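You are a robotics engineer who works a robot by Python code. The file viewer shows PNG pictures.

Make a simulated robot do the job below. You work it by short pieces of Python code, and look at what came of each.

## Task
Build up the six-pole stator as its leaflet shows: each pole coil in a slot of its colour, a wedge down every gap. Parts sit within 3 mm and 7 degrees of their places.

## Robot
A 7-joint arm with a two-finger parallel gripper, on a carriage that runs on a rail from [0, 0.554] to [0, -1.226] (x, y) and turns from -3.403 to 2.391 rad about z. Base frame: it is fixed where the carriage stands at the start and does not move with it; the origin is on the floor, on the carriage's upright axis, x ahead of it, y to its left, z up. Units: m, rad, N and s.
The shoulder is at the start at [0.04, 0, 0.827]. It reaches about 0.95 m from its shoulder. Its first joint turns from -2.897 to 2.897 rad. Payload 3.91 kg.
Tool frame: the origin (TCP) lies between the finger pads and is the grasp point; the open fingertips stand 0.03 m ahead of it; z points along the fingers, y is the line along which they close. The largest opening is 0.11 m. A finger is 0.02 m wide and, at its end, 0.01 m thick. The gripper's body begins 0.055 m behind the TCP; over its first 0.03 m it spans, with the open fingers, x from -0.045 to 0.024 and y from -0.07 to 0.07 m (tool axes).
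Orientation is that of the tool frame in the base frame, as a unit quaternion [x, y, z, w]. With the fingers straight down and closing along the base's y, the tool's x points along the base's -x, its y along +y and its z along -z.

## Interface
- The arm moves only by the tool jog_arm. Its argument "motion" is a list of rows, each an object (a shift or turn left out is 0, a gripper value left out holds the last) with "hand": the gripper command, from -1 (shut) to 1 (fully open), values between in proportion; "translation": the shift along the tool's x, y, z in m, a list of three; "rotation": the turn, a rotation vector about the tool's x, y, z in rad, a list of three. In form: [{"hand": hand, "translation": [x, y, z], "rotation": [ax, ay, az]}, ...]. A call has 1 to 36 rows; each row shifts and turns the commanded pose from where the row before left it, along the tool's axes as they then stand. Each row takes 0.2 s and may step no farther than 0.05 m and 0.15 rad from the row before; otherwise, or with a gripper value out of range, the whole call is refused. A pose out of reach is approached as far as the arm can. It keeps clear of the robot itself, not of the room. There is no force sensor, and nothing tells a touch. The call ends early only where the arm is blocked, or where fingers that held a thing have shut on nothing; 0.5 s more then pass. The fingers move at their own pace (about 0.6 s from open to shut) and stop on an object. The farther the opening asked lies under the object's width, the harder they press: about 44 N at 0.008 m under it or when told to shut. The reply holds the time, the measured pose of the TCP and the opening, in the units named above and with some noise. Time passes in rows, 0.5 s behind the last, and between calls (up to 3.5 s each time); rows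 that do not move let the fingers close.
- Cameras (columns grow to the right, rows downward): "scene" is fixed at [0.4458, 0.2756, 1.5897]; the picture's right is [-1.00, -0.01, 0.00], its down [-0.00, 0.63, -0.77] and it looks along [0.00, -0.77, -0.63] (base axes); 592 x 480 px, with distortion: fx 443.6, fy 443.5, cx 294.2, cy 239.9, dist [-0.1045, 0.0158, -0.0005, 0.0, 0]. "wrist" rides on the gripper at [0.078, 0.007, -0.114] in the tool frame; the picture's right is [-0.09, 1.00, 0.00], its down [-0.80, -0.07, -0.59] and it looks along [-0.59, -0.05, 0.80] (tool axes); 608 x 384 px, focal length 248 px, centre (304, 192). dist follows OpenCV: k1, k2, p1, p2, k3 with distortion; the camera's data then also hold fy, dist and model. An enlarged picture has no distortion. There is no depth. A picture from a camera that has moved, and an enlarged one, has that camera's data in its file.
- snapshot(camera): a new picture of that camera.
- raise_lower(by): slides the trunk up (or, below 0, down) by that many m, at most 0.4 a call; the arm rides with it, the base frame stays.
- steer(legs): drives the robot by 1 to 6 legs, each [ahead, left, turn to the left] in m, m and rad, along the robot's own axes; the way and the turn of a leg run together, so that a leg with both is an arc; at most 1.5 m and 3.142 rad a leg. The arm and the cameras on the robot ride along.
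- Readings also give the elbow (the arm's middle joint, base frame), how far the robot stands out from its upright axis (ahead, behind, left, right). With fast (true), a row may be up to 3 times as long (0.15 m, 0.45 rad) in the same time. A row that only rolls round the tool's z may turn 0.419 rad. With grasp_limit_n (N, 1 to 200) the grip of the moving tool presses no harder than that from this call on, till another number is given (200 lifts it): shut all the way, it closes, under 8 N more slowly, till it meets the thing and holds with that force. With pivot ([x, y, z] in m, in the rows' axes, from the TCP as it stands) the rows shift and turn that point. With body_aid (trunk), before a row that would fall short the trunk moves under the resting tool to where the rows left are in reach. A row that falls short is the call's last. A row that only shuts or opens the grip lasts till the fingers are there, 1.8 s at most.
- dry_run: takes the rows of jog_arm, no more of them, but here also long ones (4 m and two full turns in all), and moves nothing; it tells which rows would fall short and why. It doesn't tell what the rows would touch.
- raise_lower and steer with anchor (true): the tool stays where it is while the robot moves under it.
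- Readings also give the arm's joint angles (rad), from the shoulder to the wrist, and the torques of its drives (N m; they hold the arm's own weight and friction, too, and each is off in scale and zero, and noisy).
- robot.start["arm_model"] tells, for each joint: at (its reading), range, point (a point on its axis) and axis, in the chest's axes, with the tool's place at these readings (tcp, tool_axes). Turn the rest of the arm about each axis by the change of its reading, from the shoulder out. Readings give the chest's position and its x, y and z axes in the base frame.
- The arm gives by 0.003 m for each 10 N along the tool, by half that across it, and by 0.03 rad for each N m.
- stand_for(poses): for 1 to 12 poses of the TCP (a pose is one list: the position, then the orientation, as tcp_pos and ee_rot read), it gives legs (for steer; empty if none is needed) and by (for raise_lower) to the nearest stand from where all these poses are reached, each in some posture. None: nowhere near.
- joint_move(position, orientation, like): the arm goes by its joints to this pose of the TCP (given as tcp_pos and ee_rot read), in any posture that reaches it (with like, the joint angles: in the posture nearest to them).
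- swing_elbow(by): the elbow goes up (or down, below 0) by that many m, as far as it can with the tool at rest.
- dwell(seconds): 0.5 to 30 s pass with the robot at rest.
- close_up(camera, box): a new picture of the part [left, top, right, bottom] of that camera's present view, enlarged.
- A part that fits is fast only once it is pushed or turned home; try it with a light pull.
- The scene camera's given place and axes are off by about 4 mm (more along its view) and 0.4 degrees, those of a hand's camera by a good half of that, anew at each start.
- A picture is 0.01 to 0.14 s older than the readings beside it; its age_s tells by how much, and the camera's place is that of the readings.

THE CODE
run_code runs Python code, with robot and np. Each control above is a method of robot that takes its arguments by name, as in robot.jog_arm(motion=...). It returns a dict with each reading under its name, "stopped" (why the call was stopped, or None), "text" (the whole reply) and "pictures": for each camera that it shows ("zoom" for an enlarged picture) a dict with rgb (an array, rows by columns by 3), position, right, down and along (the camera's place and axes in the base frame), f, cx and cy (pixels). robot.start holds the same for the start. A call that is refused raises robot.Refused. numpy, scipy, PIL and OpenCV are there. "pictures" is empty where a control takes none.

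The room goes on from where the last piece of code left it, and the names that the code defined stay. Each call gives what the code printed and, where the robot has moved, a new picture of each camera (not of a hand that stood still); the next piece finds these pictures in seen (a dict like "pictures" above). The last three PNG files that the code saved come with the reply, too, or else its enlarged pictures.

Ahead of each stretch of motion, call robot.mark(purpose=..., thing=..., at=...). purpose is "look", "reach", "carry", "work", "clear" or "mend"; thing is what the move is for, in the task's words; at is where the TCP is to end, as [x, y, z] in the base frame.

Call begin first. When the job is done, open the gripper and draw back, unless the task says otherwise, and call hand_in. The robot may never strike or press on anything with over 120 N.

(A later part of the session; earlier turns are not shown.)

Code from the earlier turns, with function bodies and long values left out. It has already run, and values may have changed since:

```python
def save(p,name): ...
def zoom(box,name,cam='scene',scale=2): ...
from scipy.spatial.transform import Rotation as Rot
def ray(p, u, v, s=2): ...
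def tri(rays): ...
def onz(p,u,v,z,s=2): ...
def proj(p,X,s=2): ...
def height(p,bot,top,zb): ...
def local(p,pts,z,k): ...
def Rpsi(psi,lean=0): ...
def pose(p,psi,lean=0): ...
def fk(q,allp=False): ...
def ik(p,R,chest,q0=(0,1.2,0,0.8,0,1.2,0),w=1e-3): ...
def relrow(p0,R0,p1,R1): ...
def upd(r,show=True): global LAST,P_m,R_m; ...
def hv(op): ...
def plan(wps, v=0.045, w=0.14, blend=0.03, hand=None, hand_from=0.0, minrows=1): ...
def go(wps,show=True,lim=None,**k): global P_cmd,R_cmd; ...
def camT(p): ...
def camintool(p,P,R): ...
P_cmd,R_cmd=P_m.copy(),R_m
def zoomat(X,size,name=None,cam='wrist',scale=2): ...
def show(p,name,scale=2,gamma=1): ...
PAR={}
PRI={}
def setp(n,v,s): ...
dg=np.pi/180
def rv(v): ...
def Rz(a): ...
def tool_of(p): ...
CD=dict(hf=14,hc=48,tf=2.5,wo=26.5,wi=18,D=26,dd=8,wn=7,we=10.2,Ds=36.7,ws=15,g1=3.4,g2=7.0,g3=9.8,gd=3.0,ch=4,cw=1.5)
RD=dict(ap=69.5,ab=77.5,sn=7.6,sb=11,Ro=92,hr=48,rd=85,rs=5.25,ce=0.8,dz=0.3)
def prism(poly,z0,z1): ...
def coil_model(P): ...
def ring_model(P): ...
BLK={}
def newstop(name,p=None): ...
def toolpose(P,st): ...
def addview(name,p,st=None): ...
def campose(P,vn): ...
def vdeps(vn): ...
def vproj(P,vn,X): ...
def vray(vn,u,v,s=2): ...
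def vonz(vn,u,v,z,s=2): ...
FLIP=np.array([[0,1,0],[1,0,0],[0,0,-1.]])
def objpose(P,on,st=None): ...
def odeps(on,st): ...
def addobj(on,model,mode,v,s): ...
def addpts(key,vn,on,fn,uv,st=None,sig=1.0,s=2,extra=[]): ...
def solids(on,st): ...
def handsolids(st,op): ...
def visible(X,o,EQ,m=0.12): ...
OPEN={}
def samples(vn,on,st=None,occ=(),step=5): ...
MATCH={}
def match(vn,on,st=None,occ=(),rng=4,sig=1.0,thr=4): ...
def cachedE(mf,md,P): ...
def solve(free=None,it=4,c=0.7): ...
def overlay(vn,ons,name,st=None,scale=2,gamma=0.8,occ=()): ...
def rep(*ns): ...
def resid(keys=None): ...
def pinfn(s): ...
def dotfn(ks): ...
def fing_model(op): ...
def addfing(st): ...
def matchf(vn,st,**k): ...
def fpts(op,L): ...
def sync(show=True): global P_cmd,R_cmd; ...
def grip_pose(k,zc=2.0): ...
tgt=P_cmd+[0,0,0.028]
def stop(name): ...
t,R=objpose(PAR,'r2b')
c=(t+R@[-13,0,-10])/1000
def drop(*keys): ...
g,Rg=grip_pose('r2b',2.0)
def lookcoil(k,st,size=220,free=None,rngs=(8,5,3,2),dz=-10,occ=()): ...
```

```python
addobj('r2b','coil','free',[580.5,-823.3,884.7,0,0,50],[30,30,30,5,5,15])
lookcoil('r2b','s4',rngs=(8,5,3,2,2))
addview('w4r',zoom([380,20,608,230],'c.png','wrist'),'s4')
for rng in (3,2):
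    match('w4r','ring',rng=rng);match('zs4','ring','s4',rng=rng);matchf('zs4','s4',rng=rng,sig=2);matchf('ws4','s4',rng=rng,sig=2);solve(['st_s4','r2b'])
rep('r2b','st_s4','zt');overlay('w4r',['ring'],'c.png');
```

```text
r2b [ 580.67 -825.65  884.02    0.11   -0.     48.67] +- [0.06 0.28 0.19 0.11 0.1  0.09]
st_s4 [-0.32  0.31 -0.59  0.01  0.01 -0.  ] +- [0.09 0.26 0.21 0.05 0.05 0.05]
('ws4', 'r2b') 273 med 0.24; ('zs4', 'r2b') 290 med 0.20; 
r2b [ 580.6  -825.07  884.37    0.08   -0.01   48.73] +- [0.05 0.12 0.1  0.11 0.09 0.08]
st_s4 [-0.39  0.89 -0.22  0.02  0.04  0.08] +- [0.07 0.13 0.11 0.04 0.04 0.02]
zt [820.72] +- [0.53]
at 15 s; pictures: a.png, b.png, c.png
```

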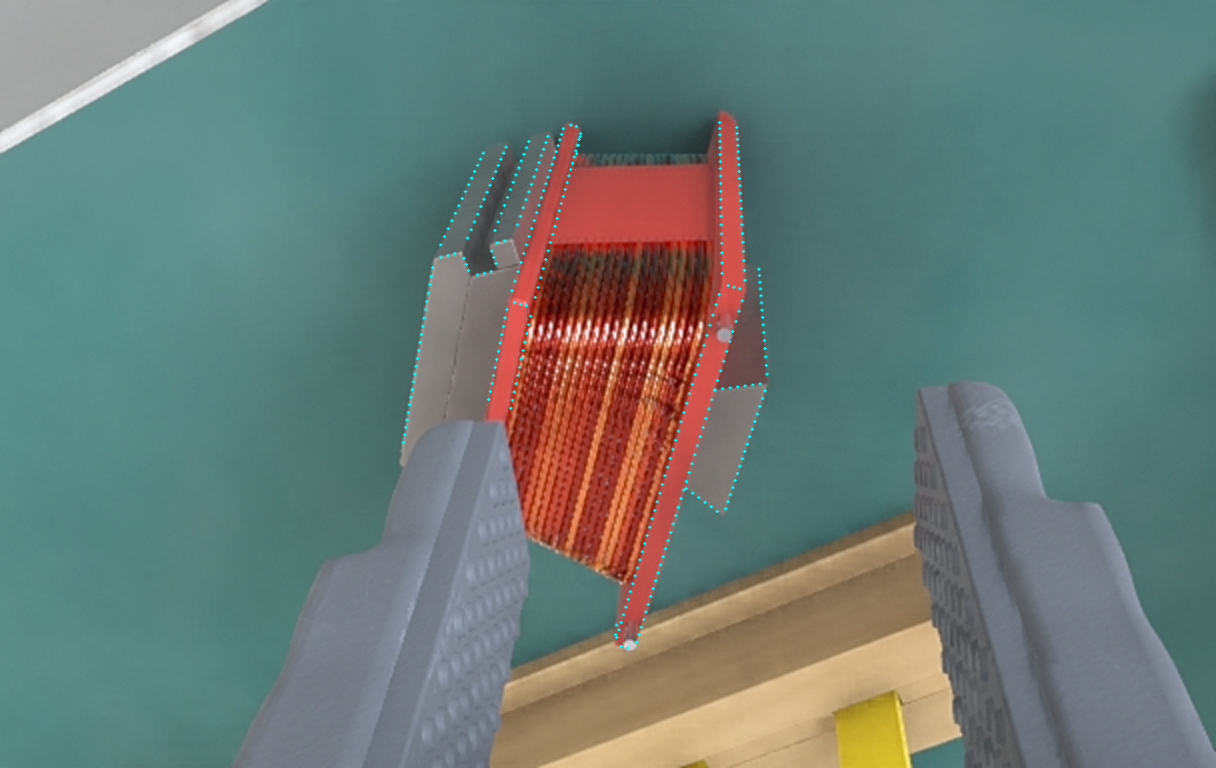

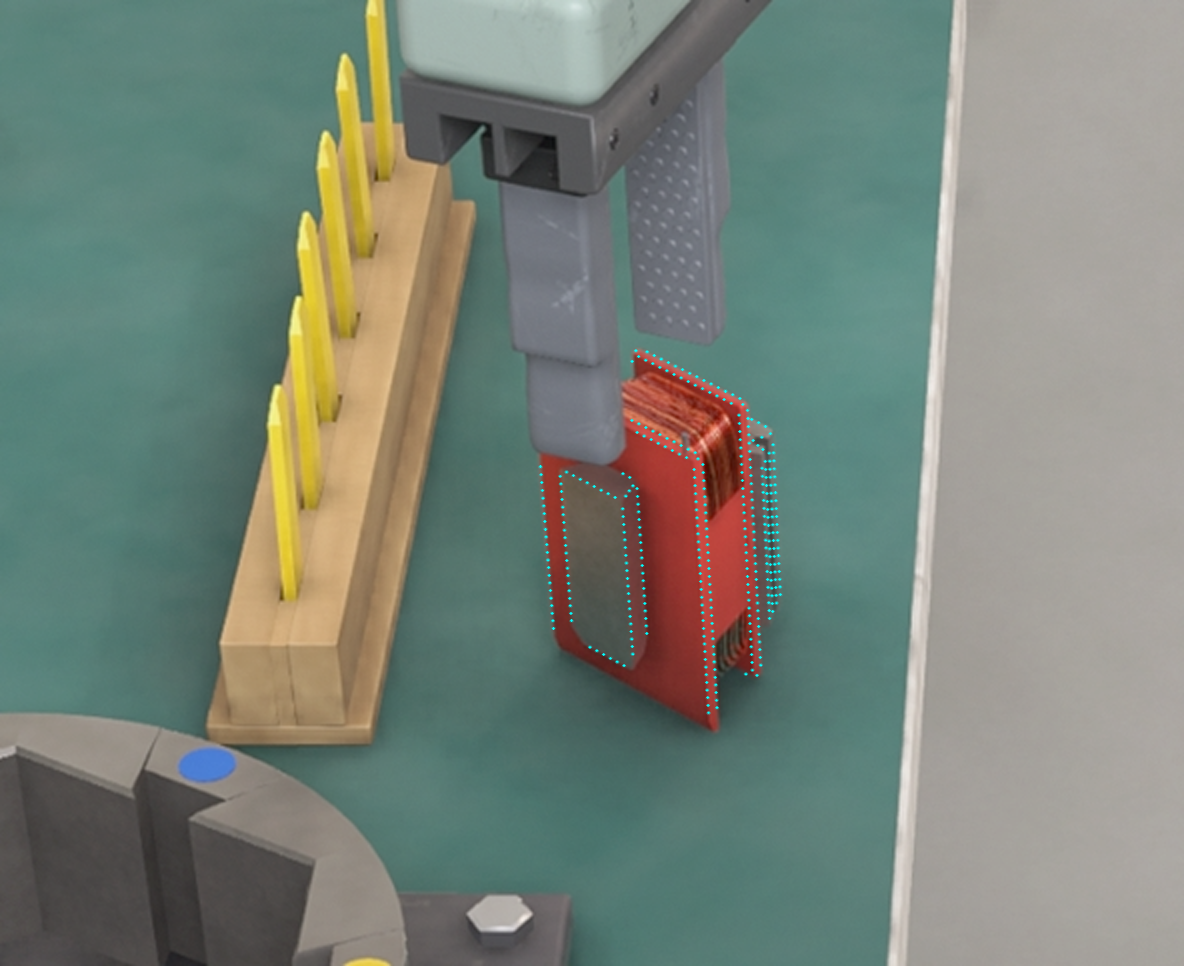

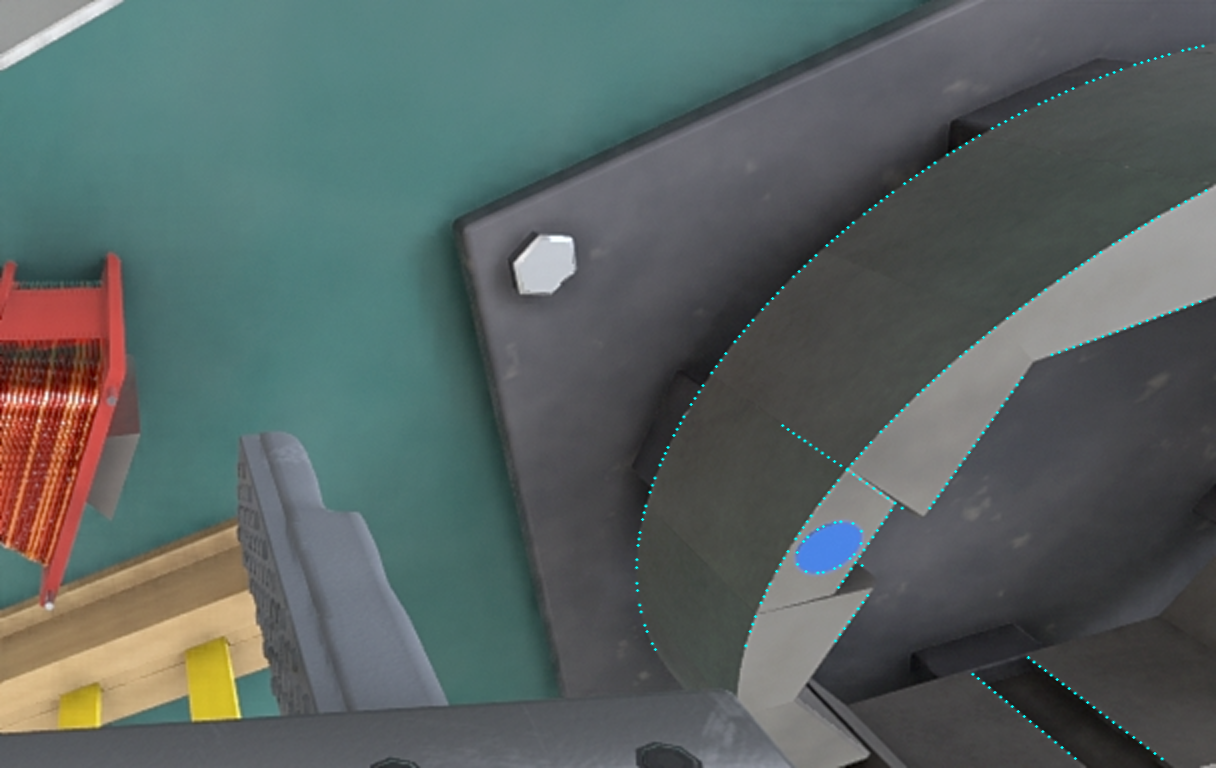

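```python
STS=[.7,.7,.7,.08,.08,.08]
for n in PAR:
    if n.startswith('st_'): PRI[n][1][:]=STS
def usefit(st):
    global P_cmd,R_cmd
    t,R=toolpose(PAR,st);P_cmd,R_cmd=t/1000,Rot.from_matrix(R)
def grip_pose(k,zc=2.0):
    t,R=objpose(PAR,k);a=np.arctan2(R[1,0],R[0,0]);return (t+Rz(a)@[-PAR['cd'][5]/2,0,30+zc])/1000,Rpsi(a/dg)
usefit('s4');g,Rg=grip_pose('r2b',1.8);print(g);assert np.linalg.norm(g-[.572,-.835,.916])<.003
robot.mark(purpose='reach',thing='red pole coil',at=g.tolist())
r=go([(g+[0,0,0.021],Rg),(g,Rg)],v=0.012)
stop('s5');drop(('ws4','x'))
t,R=objpose(PAR,'r2b');c=(t+R@[-13,0,-10])/1000
addview('ws5',zoomat(c,220),'s5');addview('zs5',zoomat(c,95,None,'scene'))
for rng in (5,3,2):
    match('ws5','r2b',rng=rng);match('zs5','r2b','s5',rng=rng);matchf('zs5','s5',rng=rng,sig=2);solve(['st_s5'],c=rng/3)
resid([('ws5','r2b'),('zs5','r2b')]);rep('st_s5');print(toolpose(PAR,'s5')[0]-g*1000)
overlay('ws5',['r2b'],'a.png');overlay('zs5',['r2b'],'b.png',st='s5');
```

```text
[ 0.5718 -0.8351  0.9162]
t 16.7 stop None tcp [ 0.5719 -0.8337  0.9149] psi 49.04 z [-0.004  -0.0049 -1.    ] open 0.0459
  q [0.532, 0.909, 0.007, 1.377, -0.016, 0.857, 0.188] tau [0.38, -23.86, -0.49, -6.37, 0.05, -0.27, 0.09] chest [-0.0015, -0.5151, 1.1255]
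  rows 7 err mm [ 0.1098  1.4108 -1.2702] rot err deg [-0.2813  0.2283  0.302 ]
  cam-tcp [ 572.7 -835.   916.5] err mm [0.87 0.16 0.34] rot err [-0.31  0.32  0.29]
('ws5', 'r2b') 349 med 0.27; ('zs5', 'r2b') 279 med 0.20; 
st_s5 [-0.23  0.04 -0.29  0.03 -0.04  0.03] +- [0.06 0.06 0.13 0.06 0.05 0.05]
[0.6412 0.1943 0.0449]
at 17 s; pictures: scene, wrist, a.png, b.png
```

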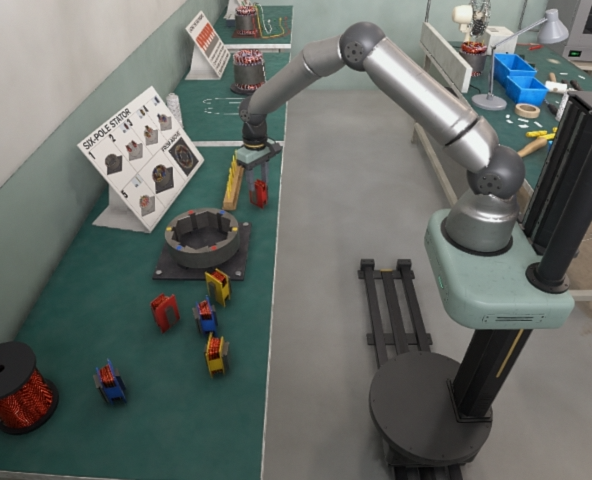

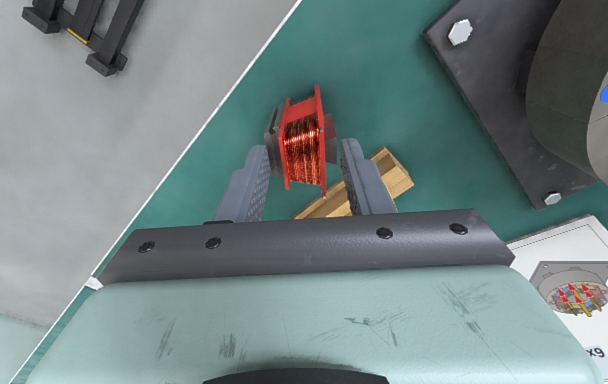

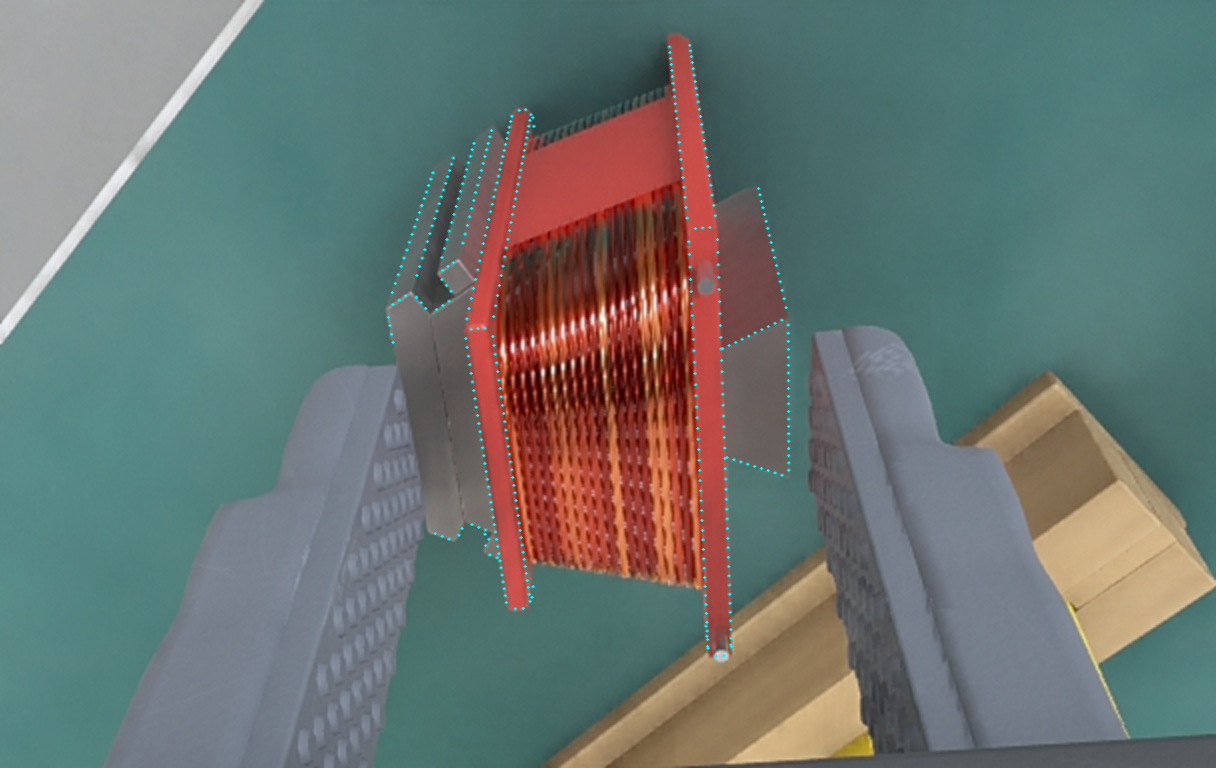

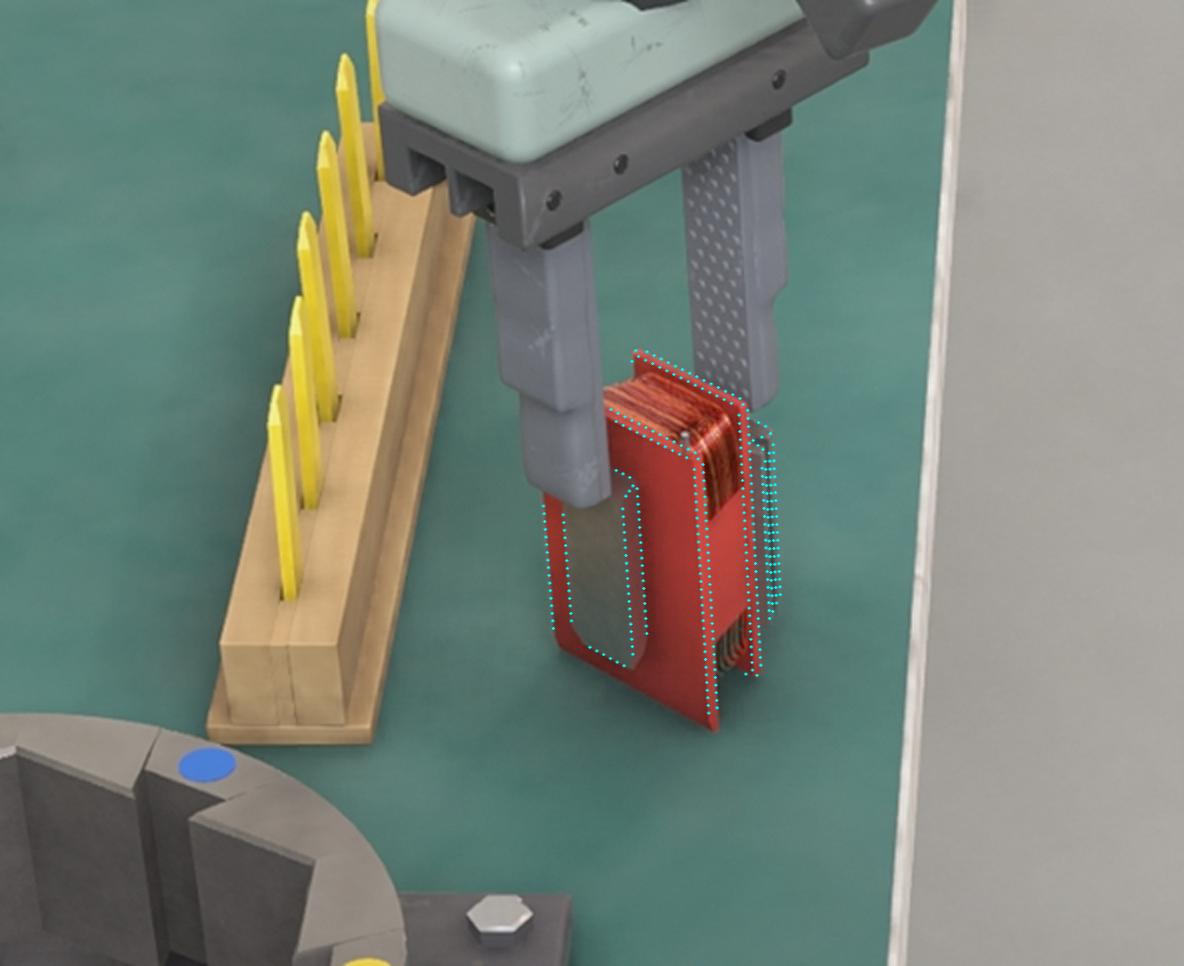

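```python
def grip(h,lim=None):
    kw={} if lim is None else {'grasp_limit_n':lim}
    return upd(robot.jog_arm(motion=[{'hand':h}],**kw))
def arc(p1,R1,ztop,r0=0.03,r1=0.02):
    # straight up, rounded corner, across (turning), rounded corner, straight down
    p0=P_cmd.copy();p1=np.array(p1,float);d=p1-p0;d[2]=0;L=np.linalg.norm(d);u=d/L;ez=np.array([0,0,1.])
    h0=min(r0,max(ztop-p0[2],1e-4));h1=min(r1,max(ztop-p1[2],1e-4));l0=min(L*.45,0.05);l1=min(L*.45,0.04)
    A=p0.copy();A[2]=ztop;B=p1.copy();B[2]=ztop;pts=[]
    for t in np.linspace(0,1,6): pts.append((1-t)**2*(A-h0*ez)+2*t*(1-t)*A+t*t*(A+l0*u))
    for t in np.linspace(0,1,5)[1:-1]: pts.append((A+l0*u)*(1-t)+(B-l1*u)*t)
    for t in np.linspace(0,1,6): pts.append((1-t)**2*(B-l1*u)+2*t*(1-t)*B+t*t*(B-h1*ez))
    pts.append(p1)
    def psi(R):
        M=R.as_matrix();return (np.degrees(np.arctan2(M[1,1],M[0,1]))+90)%360-90
    a0,a1=psi(R_cmd),psi(R1);e0=(Rpsi(a0).inv()*R_cmd).as_rotvec();e1=(Rpsi(a1).inv()*R1).as_rotvec();W=[]
    for p in pts:
        s=float(np.clip((p-p0)@u/L,0,1));W.append((p,Rpsi(a0+(a1-a0)*s)*Rot.from_rotvec(e0*(1-s)+e1*s)))
    return W
def seat_pose(ang,dz=0,dr=0):
    t,R=objpose(PAR,'ring');Rs=R@Rz(ang*dg);return t+Rs@[69.8+dr,0,dz],Rs
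def tool_for(on,tp,Rp):
    v=PAR[on];Rt=Rp@(rv(v[3:]*dg)@FLIP).T;return (tp-Rt@v[:3])/1000,Rot.from_matrix(Rt)
r=grip(-1)
assert 0.022<r['opening']<0.03
addobj('h1','coil','held',[0,13.3,31.8,0,0,0],[3,1,3,2,3,2])
usefit('s5');pt,Rt=tool_for('h1',*seat_pose(-60,69));print(pt)
robot.mark(purpose='carry',thing='red pole coil',at=tool_for('h1',*seat_pose(-60))[0].tolist())
r=go(arc(pt,Rt,1.02),v=0.035)
stop('s6')
def lookheld(k,st,occ=(),rngs=(6,4,3,2),placed=()):
    t,R=objpose(PAR,k,st);c=(t+R@[-13,0,-25])/1000
    addview('w'+st,zoomat(c,200),st);addview('z'+st,zoomat(c,100,None,'scene'));addview('W'+st,zoom([60,0,440,240],'c.png','wrist'),st)
    occ=[k,'ring']+list(placed)
    for rng in rngs:
        for v in 'wzW':
            for o in [k,'ring']: match(v+st,o,st,rng=rng,occ=occ)
        matchf('z'+st,st,rng=rng,sig=2,occ=occ)
        solve([k,'st_'+st],c=rng/3)
    rep(k,'st_'+st);resid([(v+st,o) for v in 'wzW' for o in (k,'ring')])
    for v,n in zip('wzW','abc'): overlay(v+st,[k,'ring'],n+'.png',st=st,occ=occ)
def seaterr(k,ang,st=None):
    t,R=objpose(PAR,k,st);ts,Rs=seat_pose(ang)
    print('top (r,t,z)',np.round(Rs.T@(t-ts),2),'dovetail foot',np.round(Rs.T@(t+R@[0,0,-50]-ts),2),'rot',np.round(np.degrees(Rot.from_matrix(Rs.T@R).as_rotvec()),2))
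lookheld('h1','s6');seaterr('h1',-60,'s6')
```

```text
t 17.2 stop None tcp [ 0.5718 -0.834   0.9151] psi 48.93 z [-0.0021 -0.0056 -1.    ] open 0.0265
  q [0.532, 0.909, 0.007, 1.377, -0.016, 0.857, 0.188] tau [0.38, -23.23, 0.06, -6.81, 0.1, -0.1, 0.07] chest [-0.0015, -0.5151, 1.1255]
[ 0.7297 -0.6653  0.9956]
t 21.5 stop None tcp [ 0.7279 -0.6649  0.9953] psi -60.09 z [ 0.0014  0.0024 -1.    ] open 0.0263
  q [0.068, 1.082, -0.351, 0.829, 0.325, 1.271, 2.274] tau [0.78, -29.5, -3.15, -9.91, 0.06, -0.17, 0.06] chest [0.0007, -0.5159, 1.1233]
  rows 19 err mm [-1.7973  0.3676 -0.2939] rot err deg [ 0.1385 -0.055  -0.044 ]
  cam-tcp [ 729.2 -664.   996.6] err mm [-0.51  1.31  0.98] rot err [-0.02 -0.17 -0.04]
h1 [ 0.3  13.42 31.81 -0.15 -0.08  0.27] +- [0.05 0.02 0.09 0.04 0.08 0.06]
st_s6 [ 0.23 -1.08 -0.82 -0.03 -0.01 -0.02] +- [0.06 0.11 0.09 0.05 0.04 0.03]
('ws6', 'h1') 288 med 0.37; ('ws6', 'ring') 169 med 0.22; ('zs6', 'h1') 324 med 0.34; ('zs6', 'ring') 305 med 0.21; ('Ws6', 'h1') 148 med 0.29; ('Ws6', 'ring') 377 med 0.15; 
top (r,t,z) [-0.15  0.23 69.18] dovetail foot [ 0.1   0.27 19.19] rot [ 0.05 -0.28 -0.33]
at 21 s; pictures: scene, wrist, a.png, b.png, c.png
```

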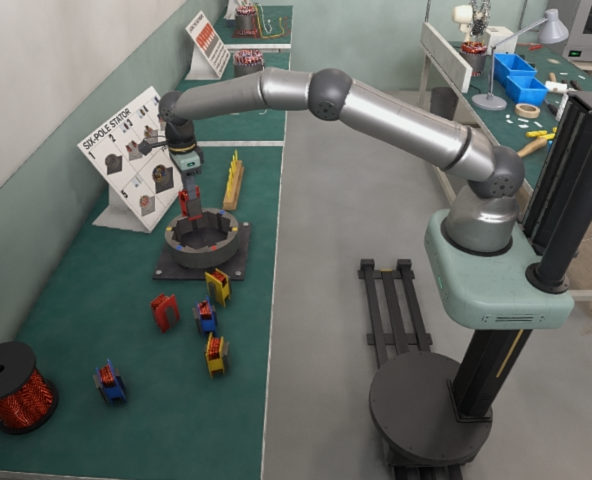

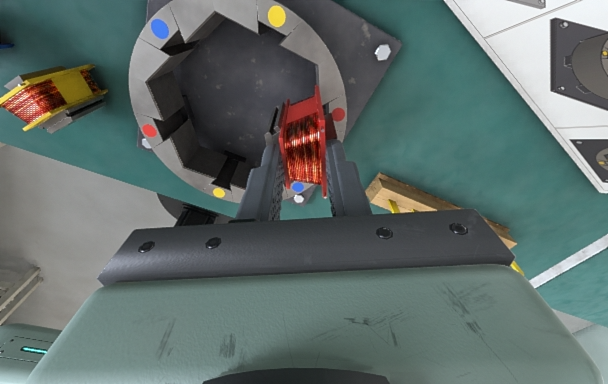

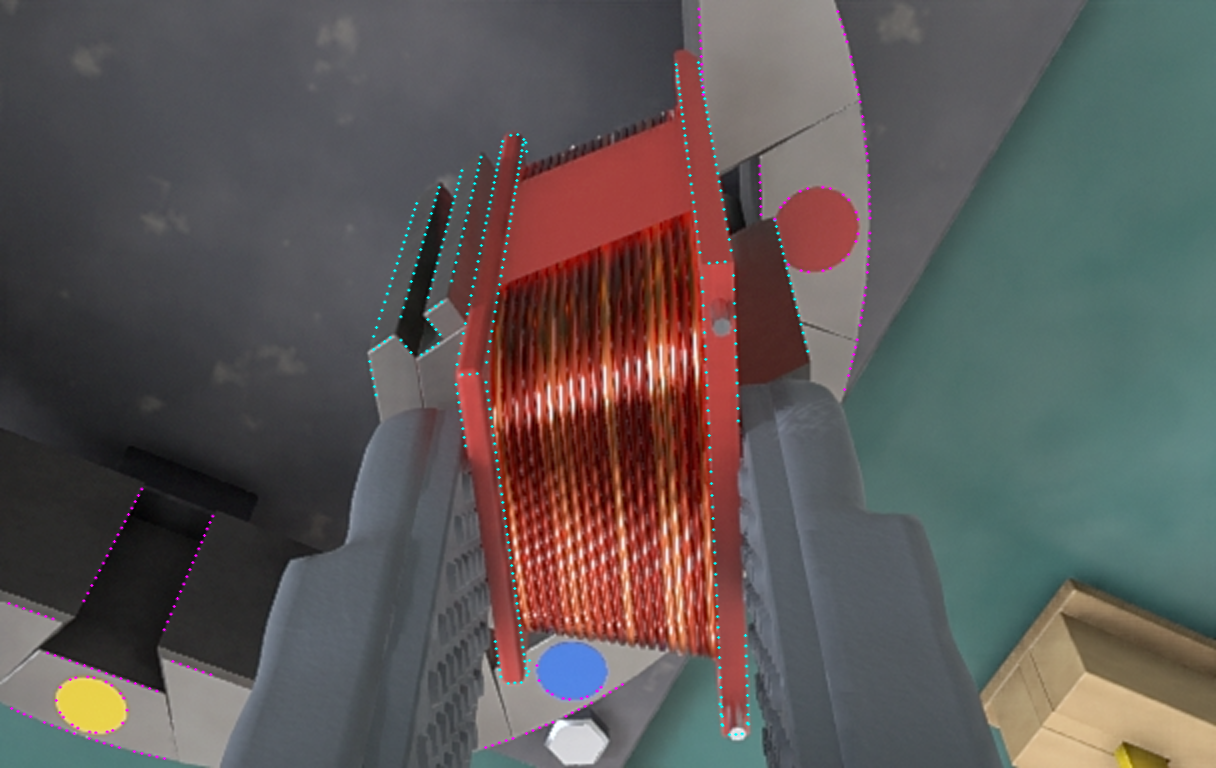

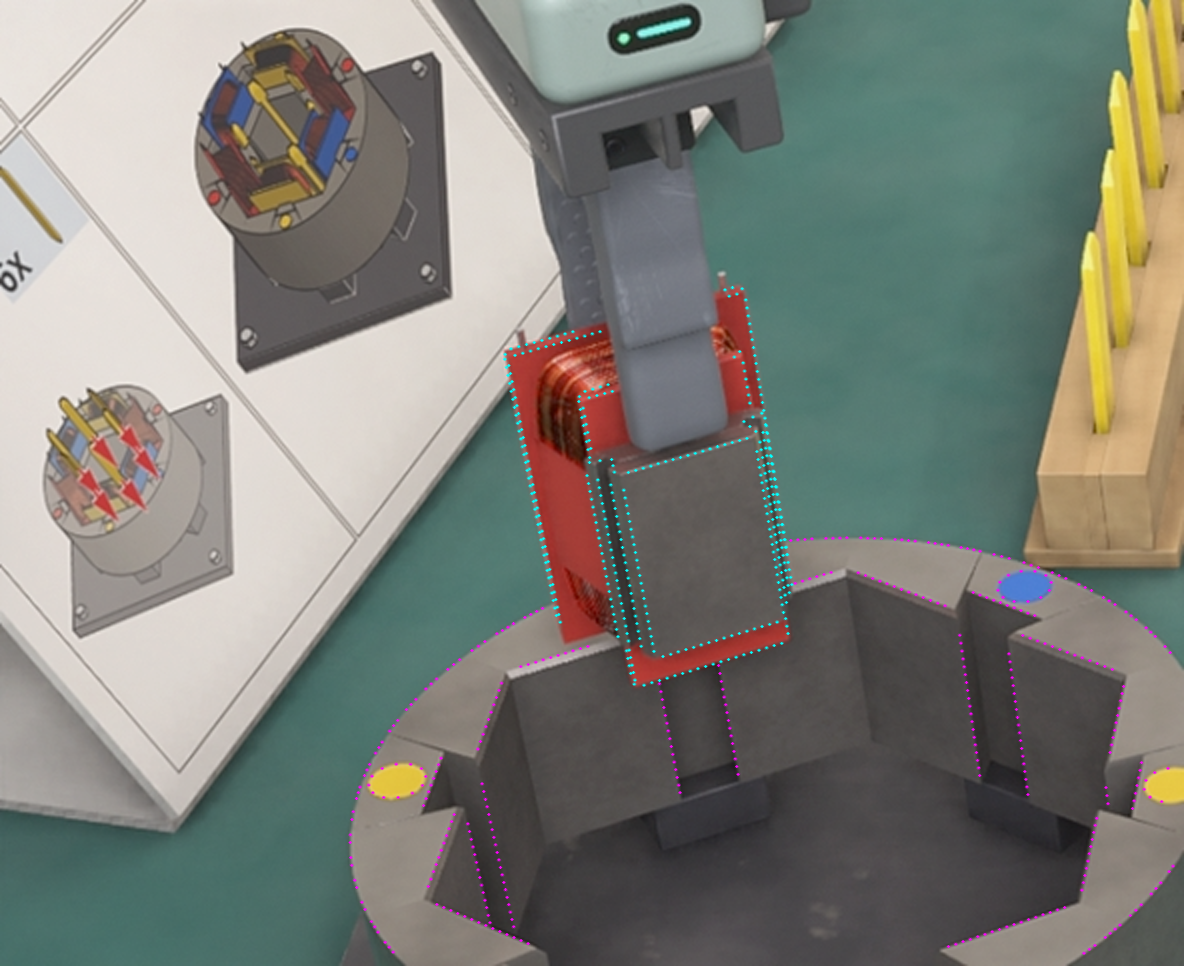

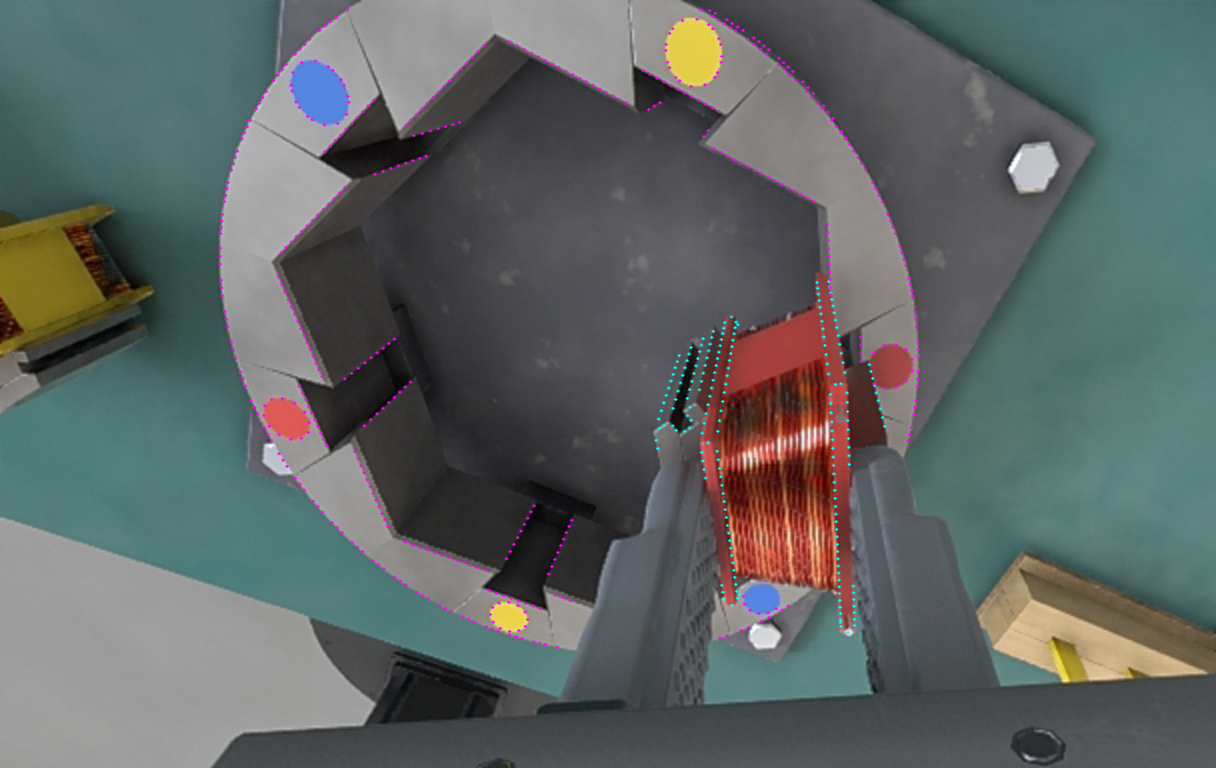

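```python
import time
t0=time.time();solve(it=2);print(time.time()-t0);rep('sc','wc','ring','zt','h1','st_s6');seaterr('h1',-60,'s6')
print(dict(zip(CD,np.round(PAR['cd'],2).tolist())));print(dict(zip(RD,np.round(PAR['rd'],2).tolist())))
usefit('s6');W=[tool_for('h1',*seat_pose(-60,z)) for z in (64,40)]
assert np.linalg.norm(W[0][0]-P_cmd)<0.007
r=go(W,v=0.008)
stop('s7');addobj('h1b','coil','held',PAR['h1'],[1,.3,1,1,2,1]);lookheld('h1b','s7');seaterr('h1b',-60,'s7')
```

```text
0.20756173133850098
sc [-3.99 -3.88 -6.42 -0.18 -0.44 -0.1 ] +- [1.16 0.77 1.09 0.03 0.05 0.04]
wc [-0.36  1.59 -0.98  0.06 -0.   -0.15] +- [0.13 0.22 0.28 0.04 0.05 0.04]
ring [ 701.87 -616.18  894.62    0.01   -0.03   -0.02] +- [0.38 0.34 0.46 0.03 0.03 0.06]
zt [820.58] +- [0.5]
h1 [ 0.2  13.41 32.05 -0.16 -0.06  0.23] +- [0.09 0.06 0.35 0.05 0.09 0.08]
st_s6 [ 0.76 -1.   -0.54 -0.03 -0.01 -0.03] +- [0.4  0.36 0.32 0.06 0.06 0.04]
top (r,t,z) [-0.03  0.23 69.38] dovetail foot [ 0.22  0.28 19.38] rot [ 0.06 -0.29 -0.33]
{'hf': 14.03, 'hc': 49.95, 'tf': 2.89, 'wo': 27.12, 'wi': 18.19, 'D': 26.73, 'dd': 8.4, 'wn': 6.9, 'we': 10.64, 'Ds': 37.52, 'ws': 15.15, 'g1': 3.73, 'g2': 7.43, 'g3': 10.5, 'gd': 3.28, 'ch': 4.0, 'cw': 1.13}
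{'ap': 70.17, 'ab': 78.58, 'sn': 7.21, 'sb': 11.0, 'Ro': 94.34, 'hr': 50.09, 'rd': 86.42, 'rs': 6.43, 'ce': 0.92, 'dz': 0.24}
t 23.0 stop None tcp [ 0.7288 -0.6645  0.9663] psi -59.98 z [ 0.0018  0.0088 -1.    ] open 0.0263
  q [0.073, 1.112, -0.342, 0.846, 0.335, 1.225, 2.265] tau [0.52, -29.99, -3.26, -9.18, 0.14, -0.28, 0.06] chest [0.0007, -0.5159, 1.1233]
  rows 6 err mm [-1.0185  0.7584 -0.4184] rot err deg [ 0.3292 -0.1014 -0.1954]
  cam-tcp [ 729.  -665.9  967.4] err mm [-0.77 -0.6   0.65] rot err [ 0.3  -0.13 -0.32]
h1b [ 0.2  13.4  32.05 -0.18 -0.05  0.28] +- [0.05 0.02 0.09 0.04 0.07 0.06]
st_s7 [ 0.96  0.27 -0.27 -0.   -0.02 -0.01] +- [0.06 0.08 0.08 0.05 0.04 0.02]
('ws7', 'h1b') 287 med 0.37; ('ws7', 'ring') 134 med 0.20; ('zs7', 'h1b') 323 med 0.30; ('zs7', 'ring') 420 med 0.18; ('Ws7', 'h1b') 145 med 0.29; ('Ws7', 'ring') 423 med 0.16; 
top (r,t,z) [ 0.27  0.08 40.34] dovetail foot [ 0.13  0.33 -9.66] rot [ 0.28  0.17 -0.38]
at 23 s; pictures: scene, wrist, a.png, b.png, c.png
```

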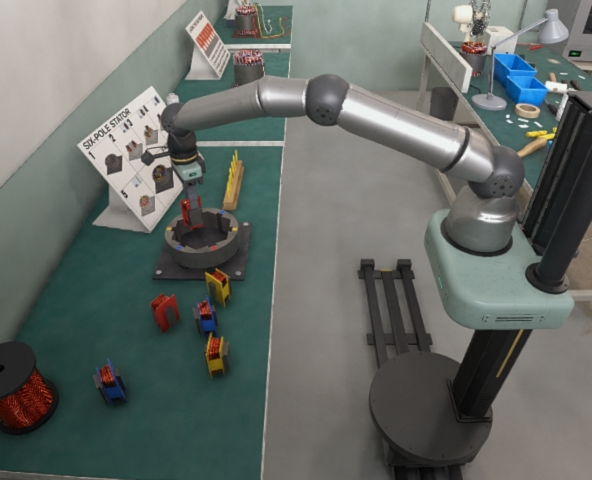

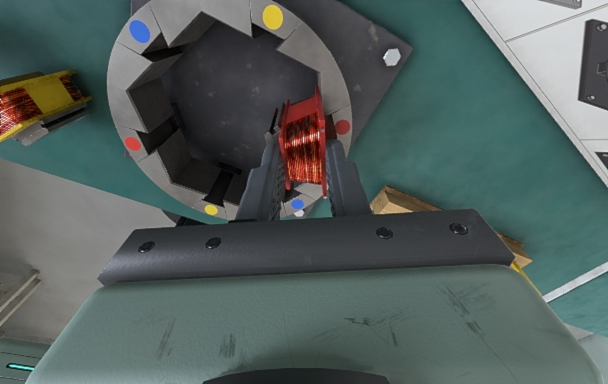

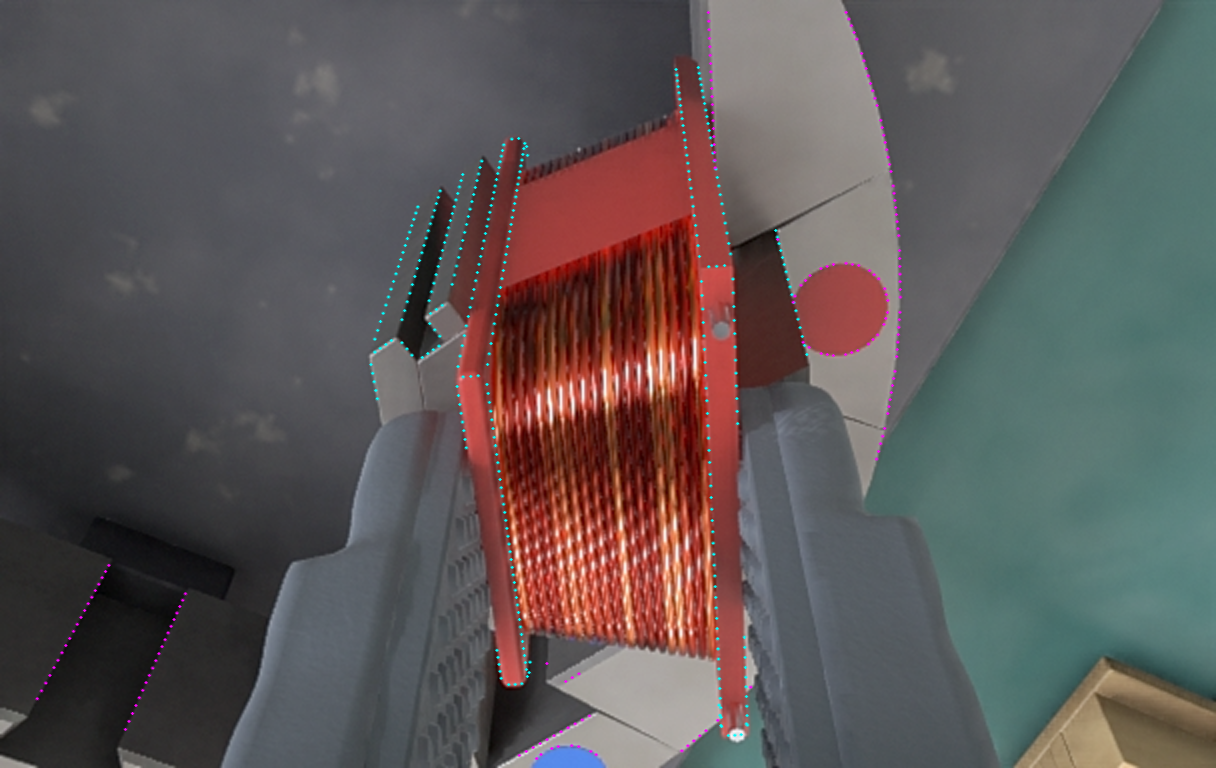

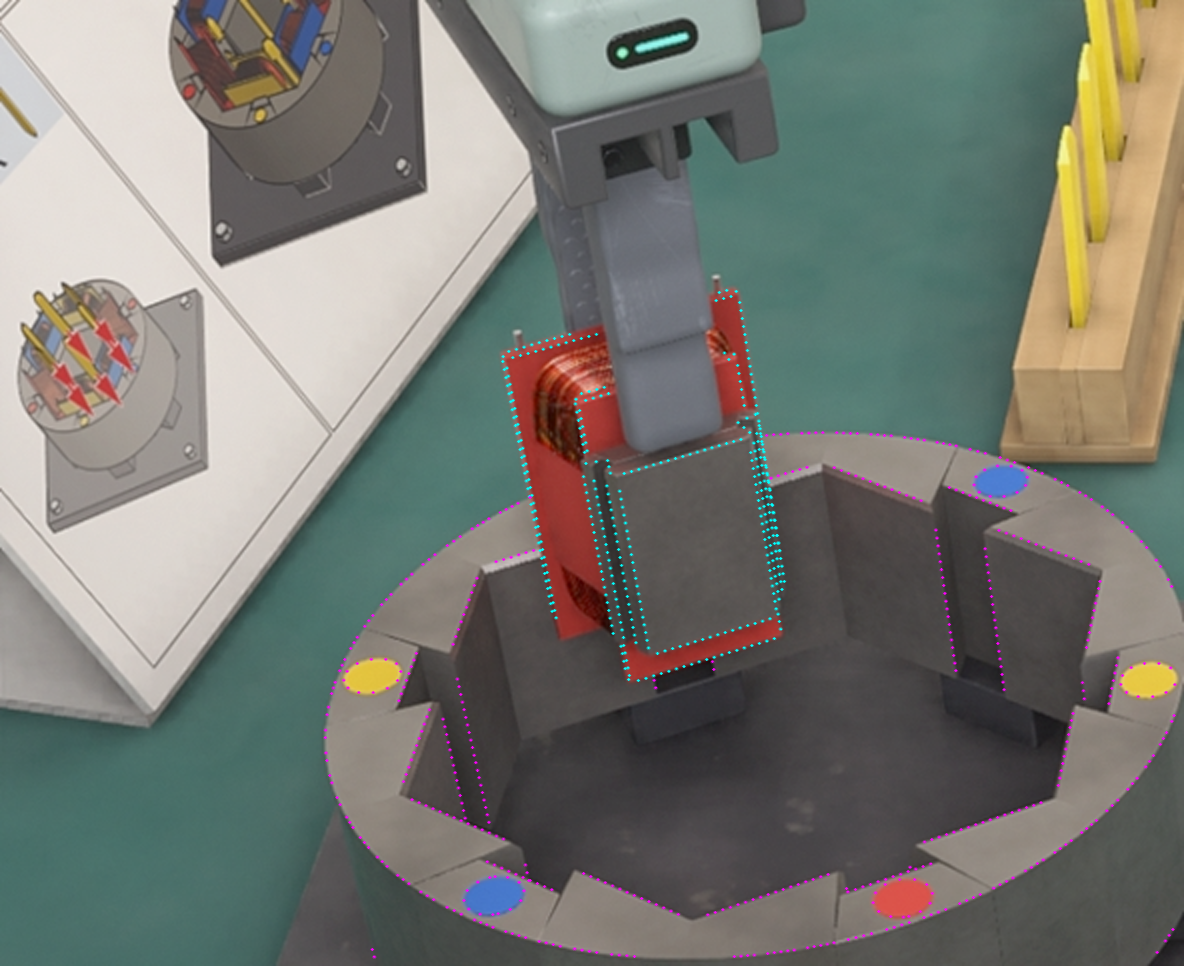

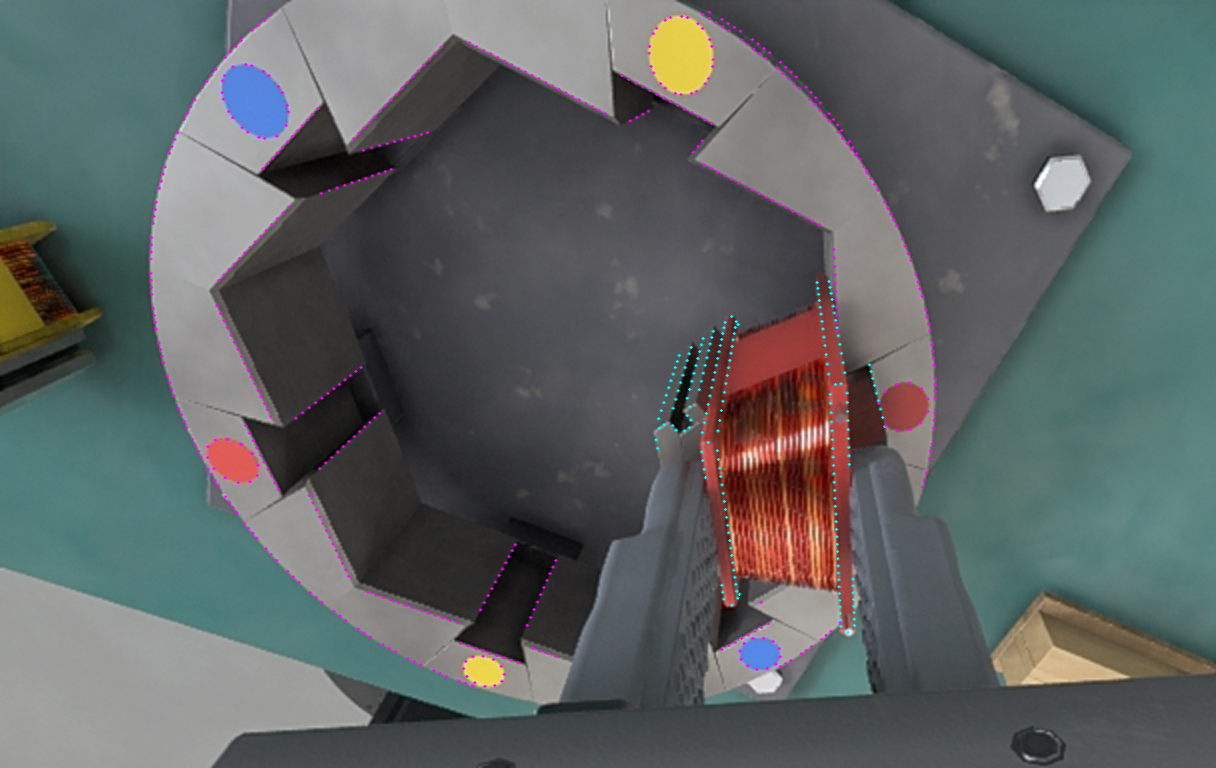

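```python
P_cmd,R_cmd=W[-1]
robot.mark(purpose='work',thing='red pole coil',at=tool_for('h1',*seat_pose(-60))[0].tolist())
W=[tool_for('h1',*seat_pose(-60,-3))]
r=go(W,v=0.012)
stop('s8');addobj('h1c','coil','held',PAR['h1'],[1,.3,1,1,2,1]);lookheld('h1c','s8');seaterr('h1c',-60,'s8')
import os
os.remove('c.png')
```

```text
t 24.4 stop None tcp [ 0.7275 -0.6642  0.9265] psi -60.09 z [ 0.0004  0.0063 -1.    ] open 0.0263
  q [0.073, 1.166, -0.335, 0.855, 0.342, 1.164, 2.262] tau [0.57, -26.08, -3.27, -7.82, 0.1, -0.39, 0.08] chest [0.0003, -0.5157, 1.1234]
  rows 6 err mm [-2.3404  1.0508  2.7816] rot err deg [ 0.1889 -0.0205 -0.306 ]
  cam-tcp [ 728.8 -664.7  927.8] err mm [-1.05  0.56  4.08] rot err [ 0.16 -0.01 -0.35]
h1c [ 0.22 13.39 32.09 -0.19  0.01  0.32] +- [0.05 0.02 0.09 0.04 0.08 0.06]
st_s8 [ 0.97 -0.42 -1.    0.02 -0.03 -0.  ] +- [0.04 0.05 0.08 0.04 0.04 0.02]
('ws8', 'h1c') 277 med 0.29; ('ws8', 'ring') 128 med 0.20; ('zs8', 'h1c') 310 med 0.36; ('zs8', 'ring') 493 med 0.13; ('Ws8', 'h1c') 143 med 0.32; ('Ws8', 'ring') 441 med 0.16; 
top (r,t,z) [-0.25  0.01  0.01] dovetail foot [ -0.34   0.18 -49.99] rot [ 0.19  0.11 -0.44]
at 24 s; pictures: scene, wrist, a.png, b.png
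```

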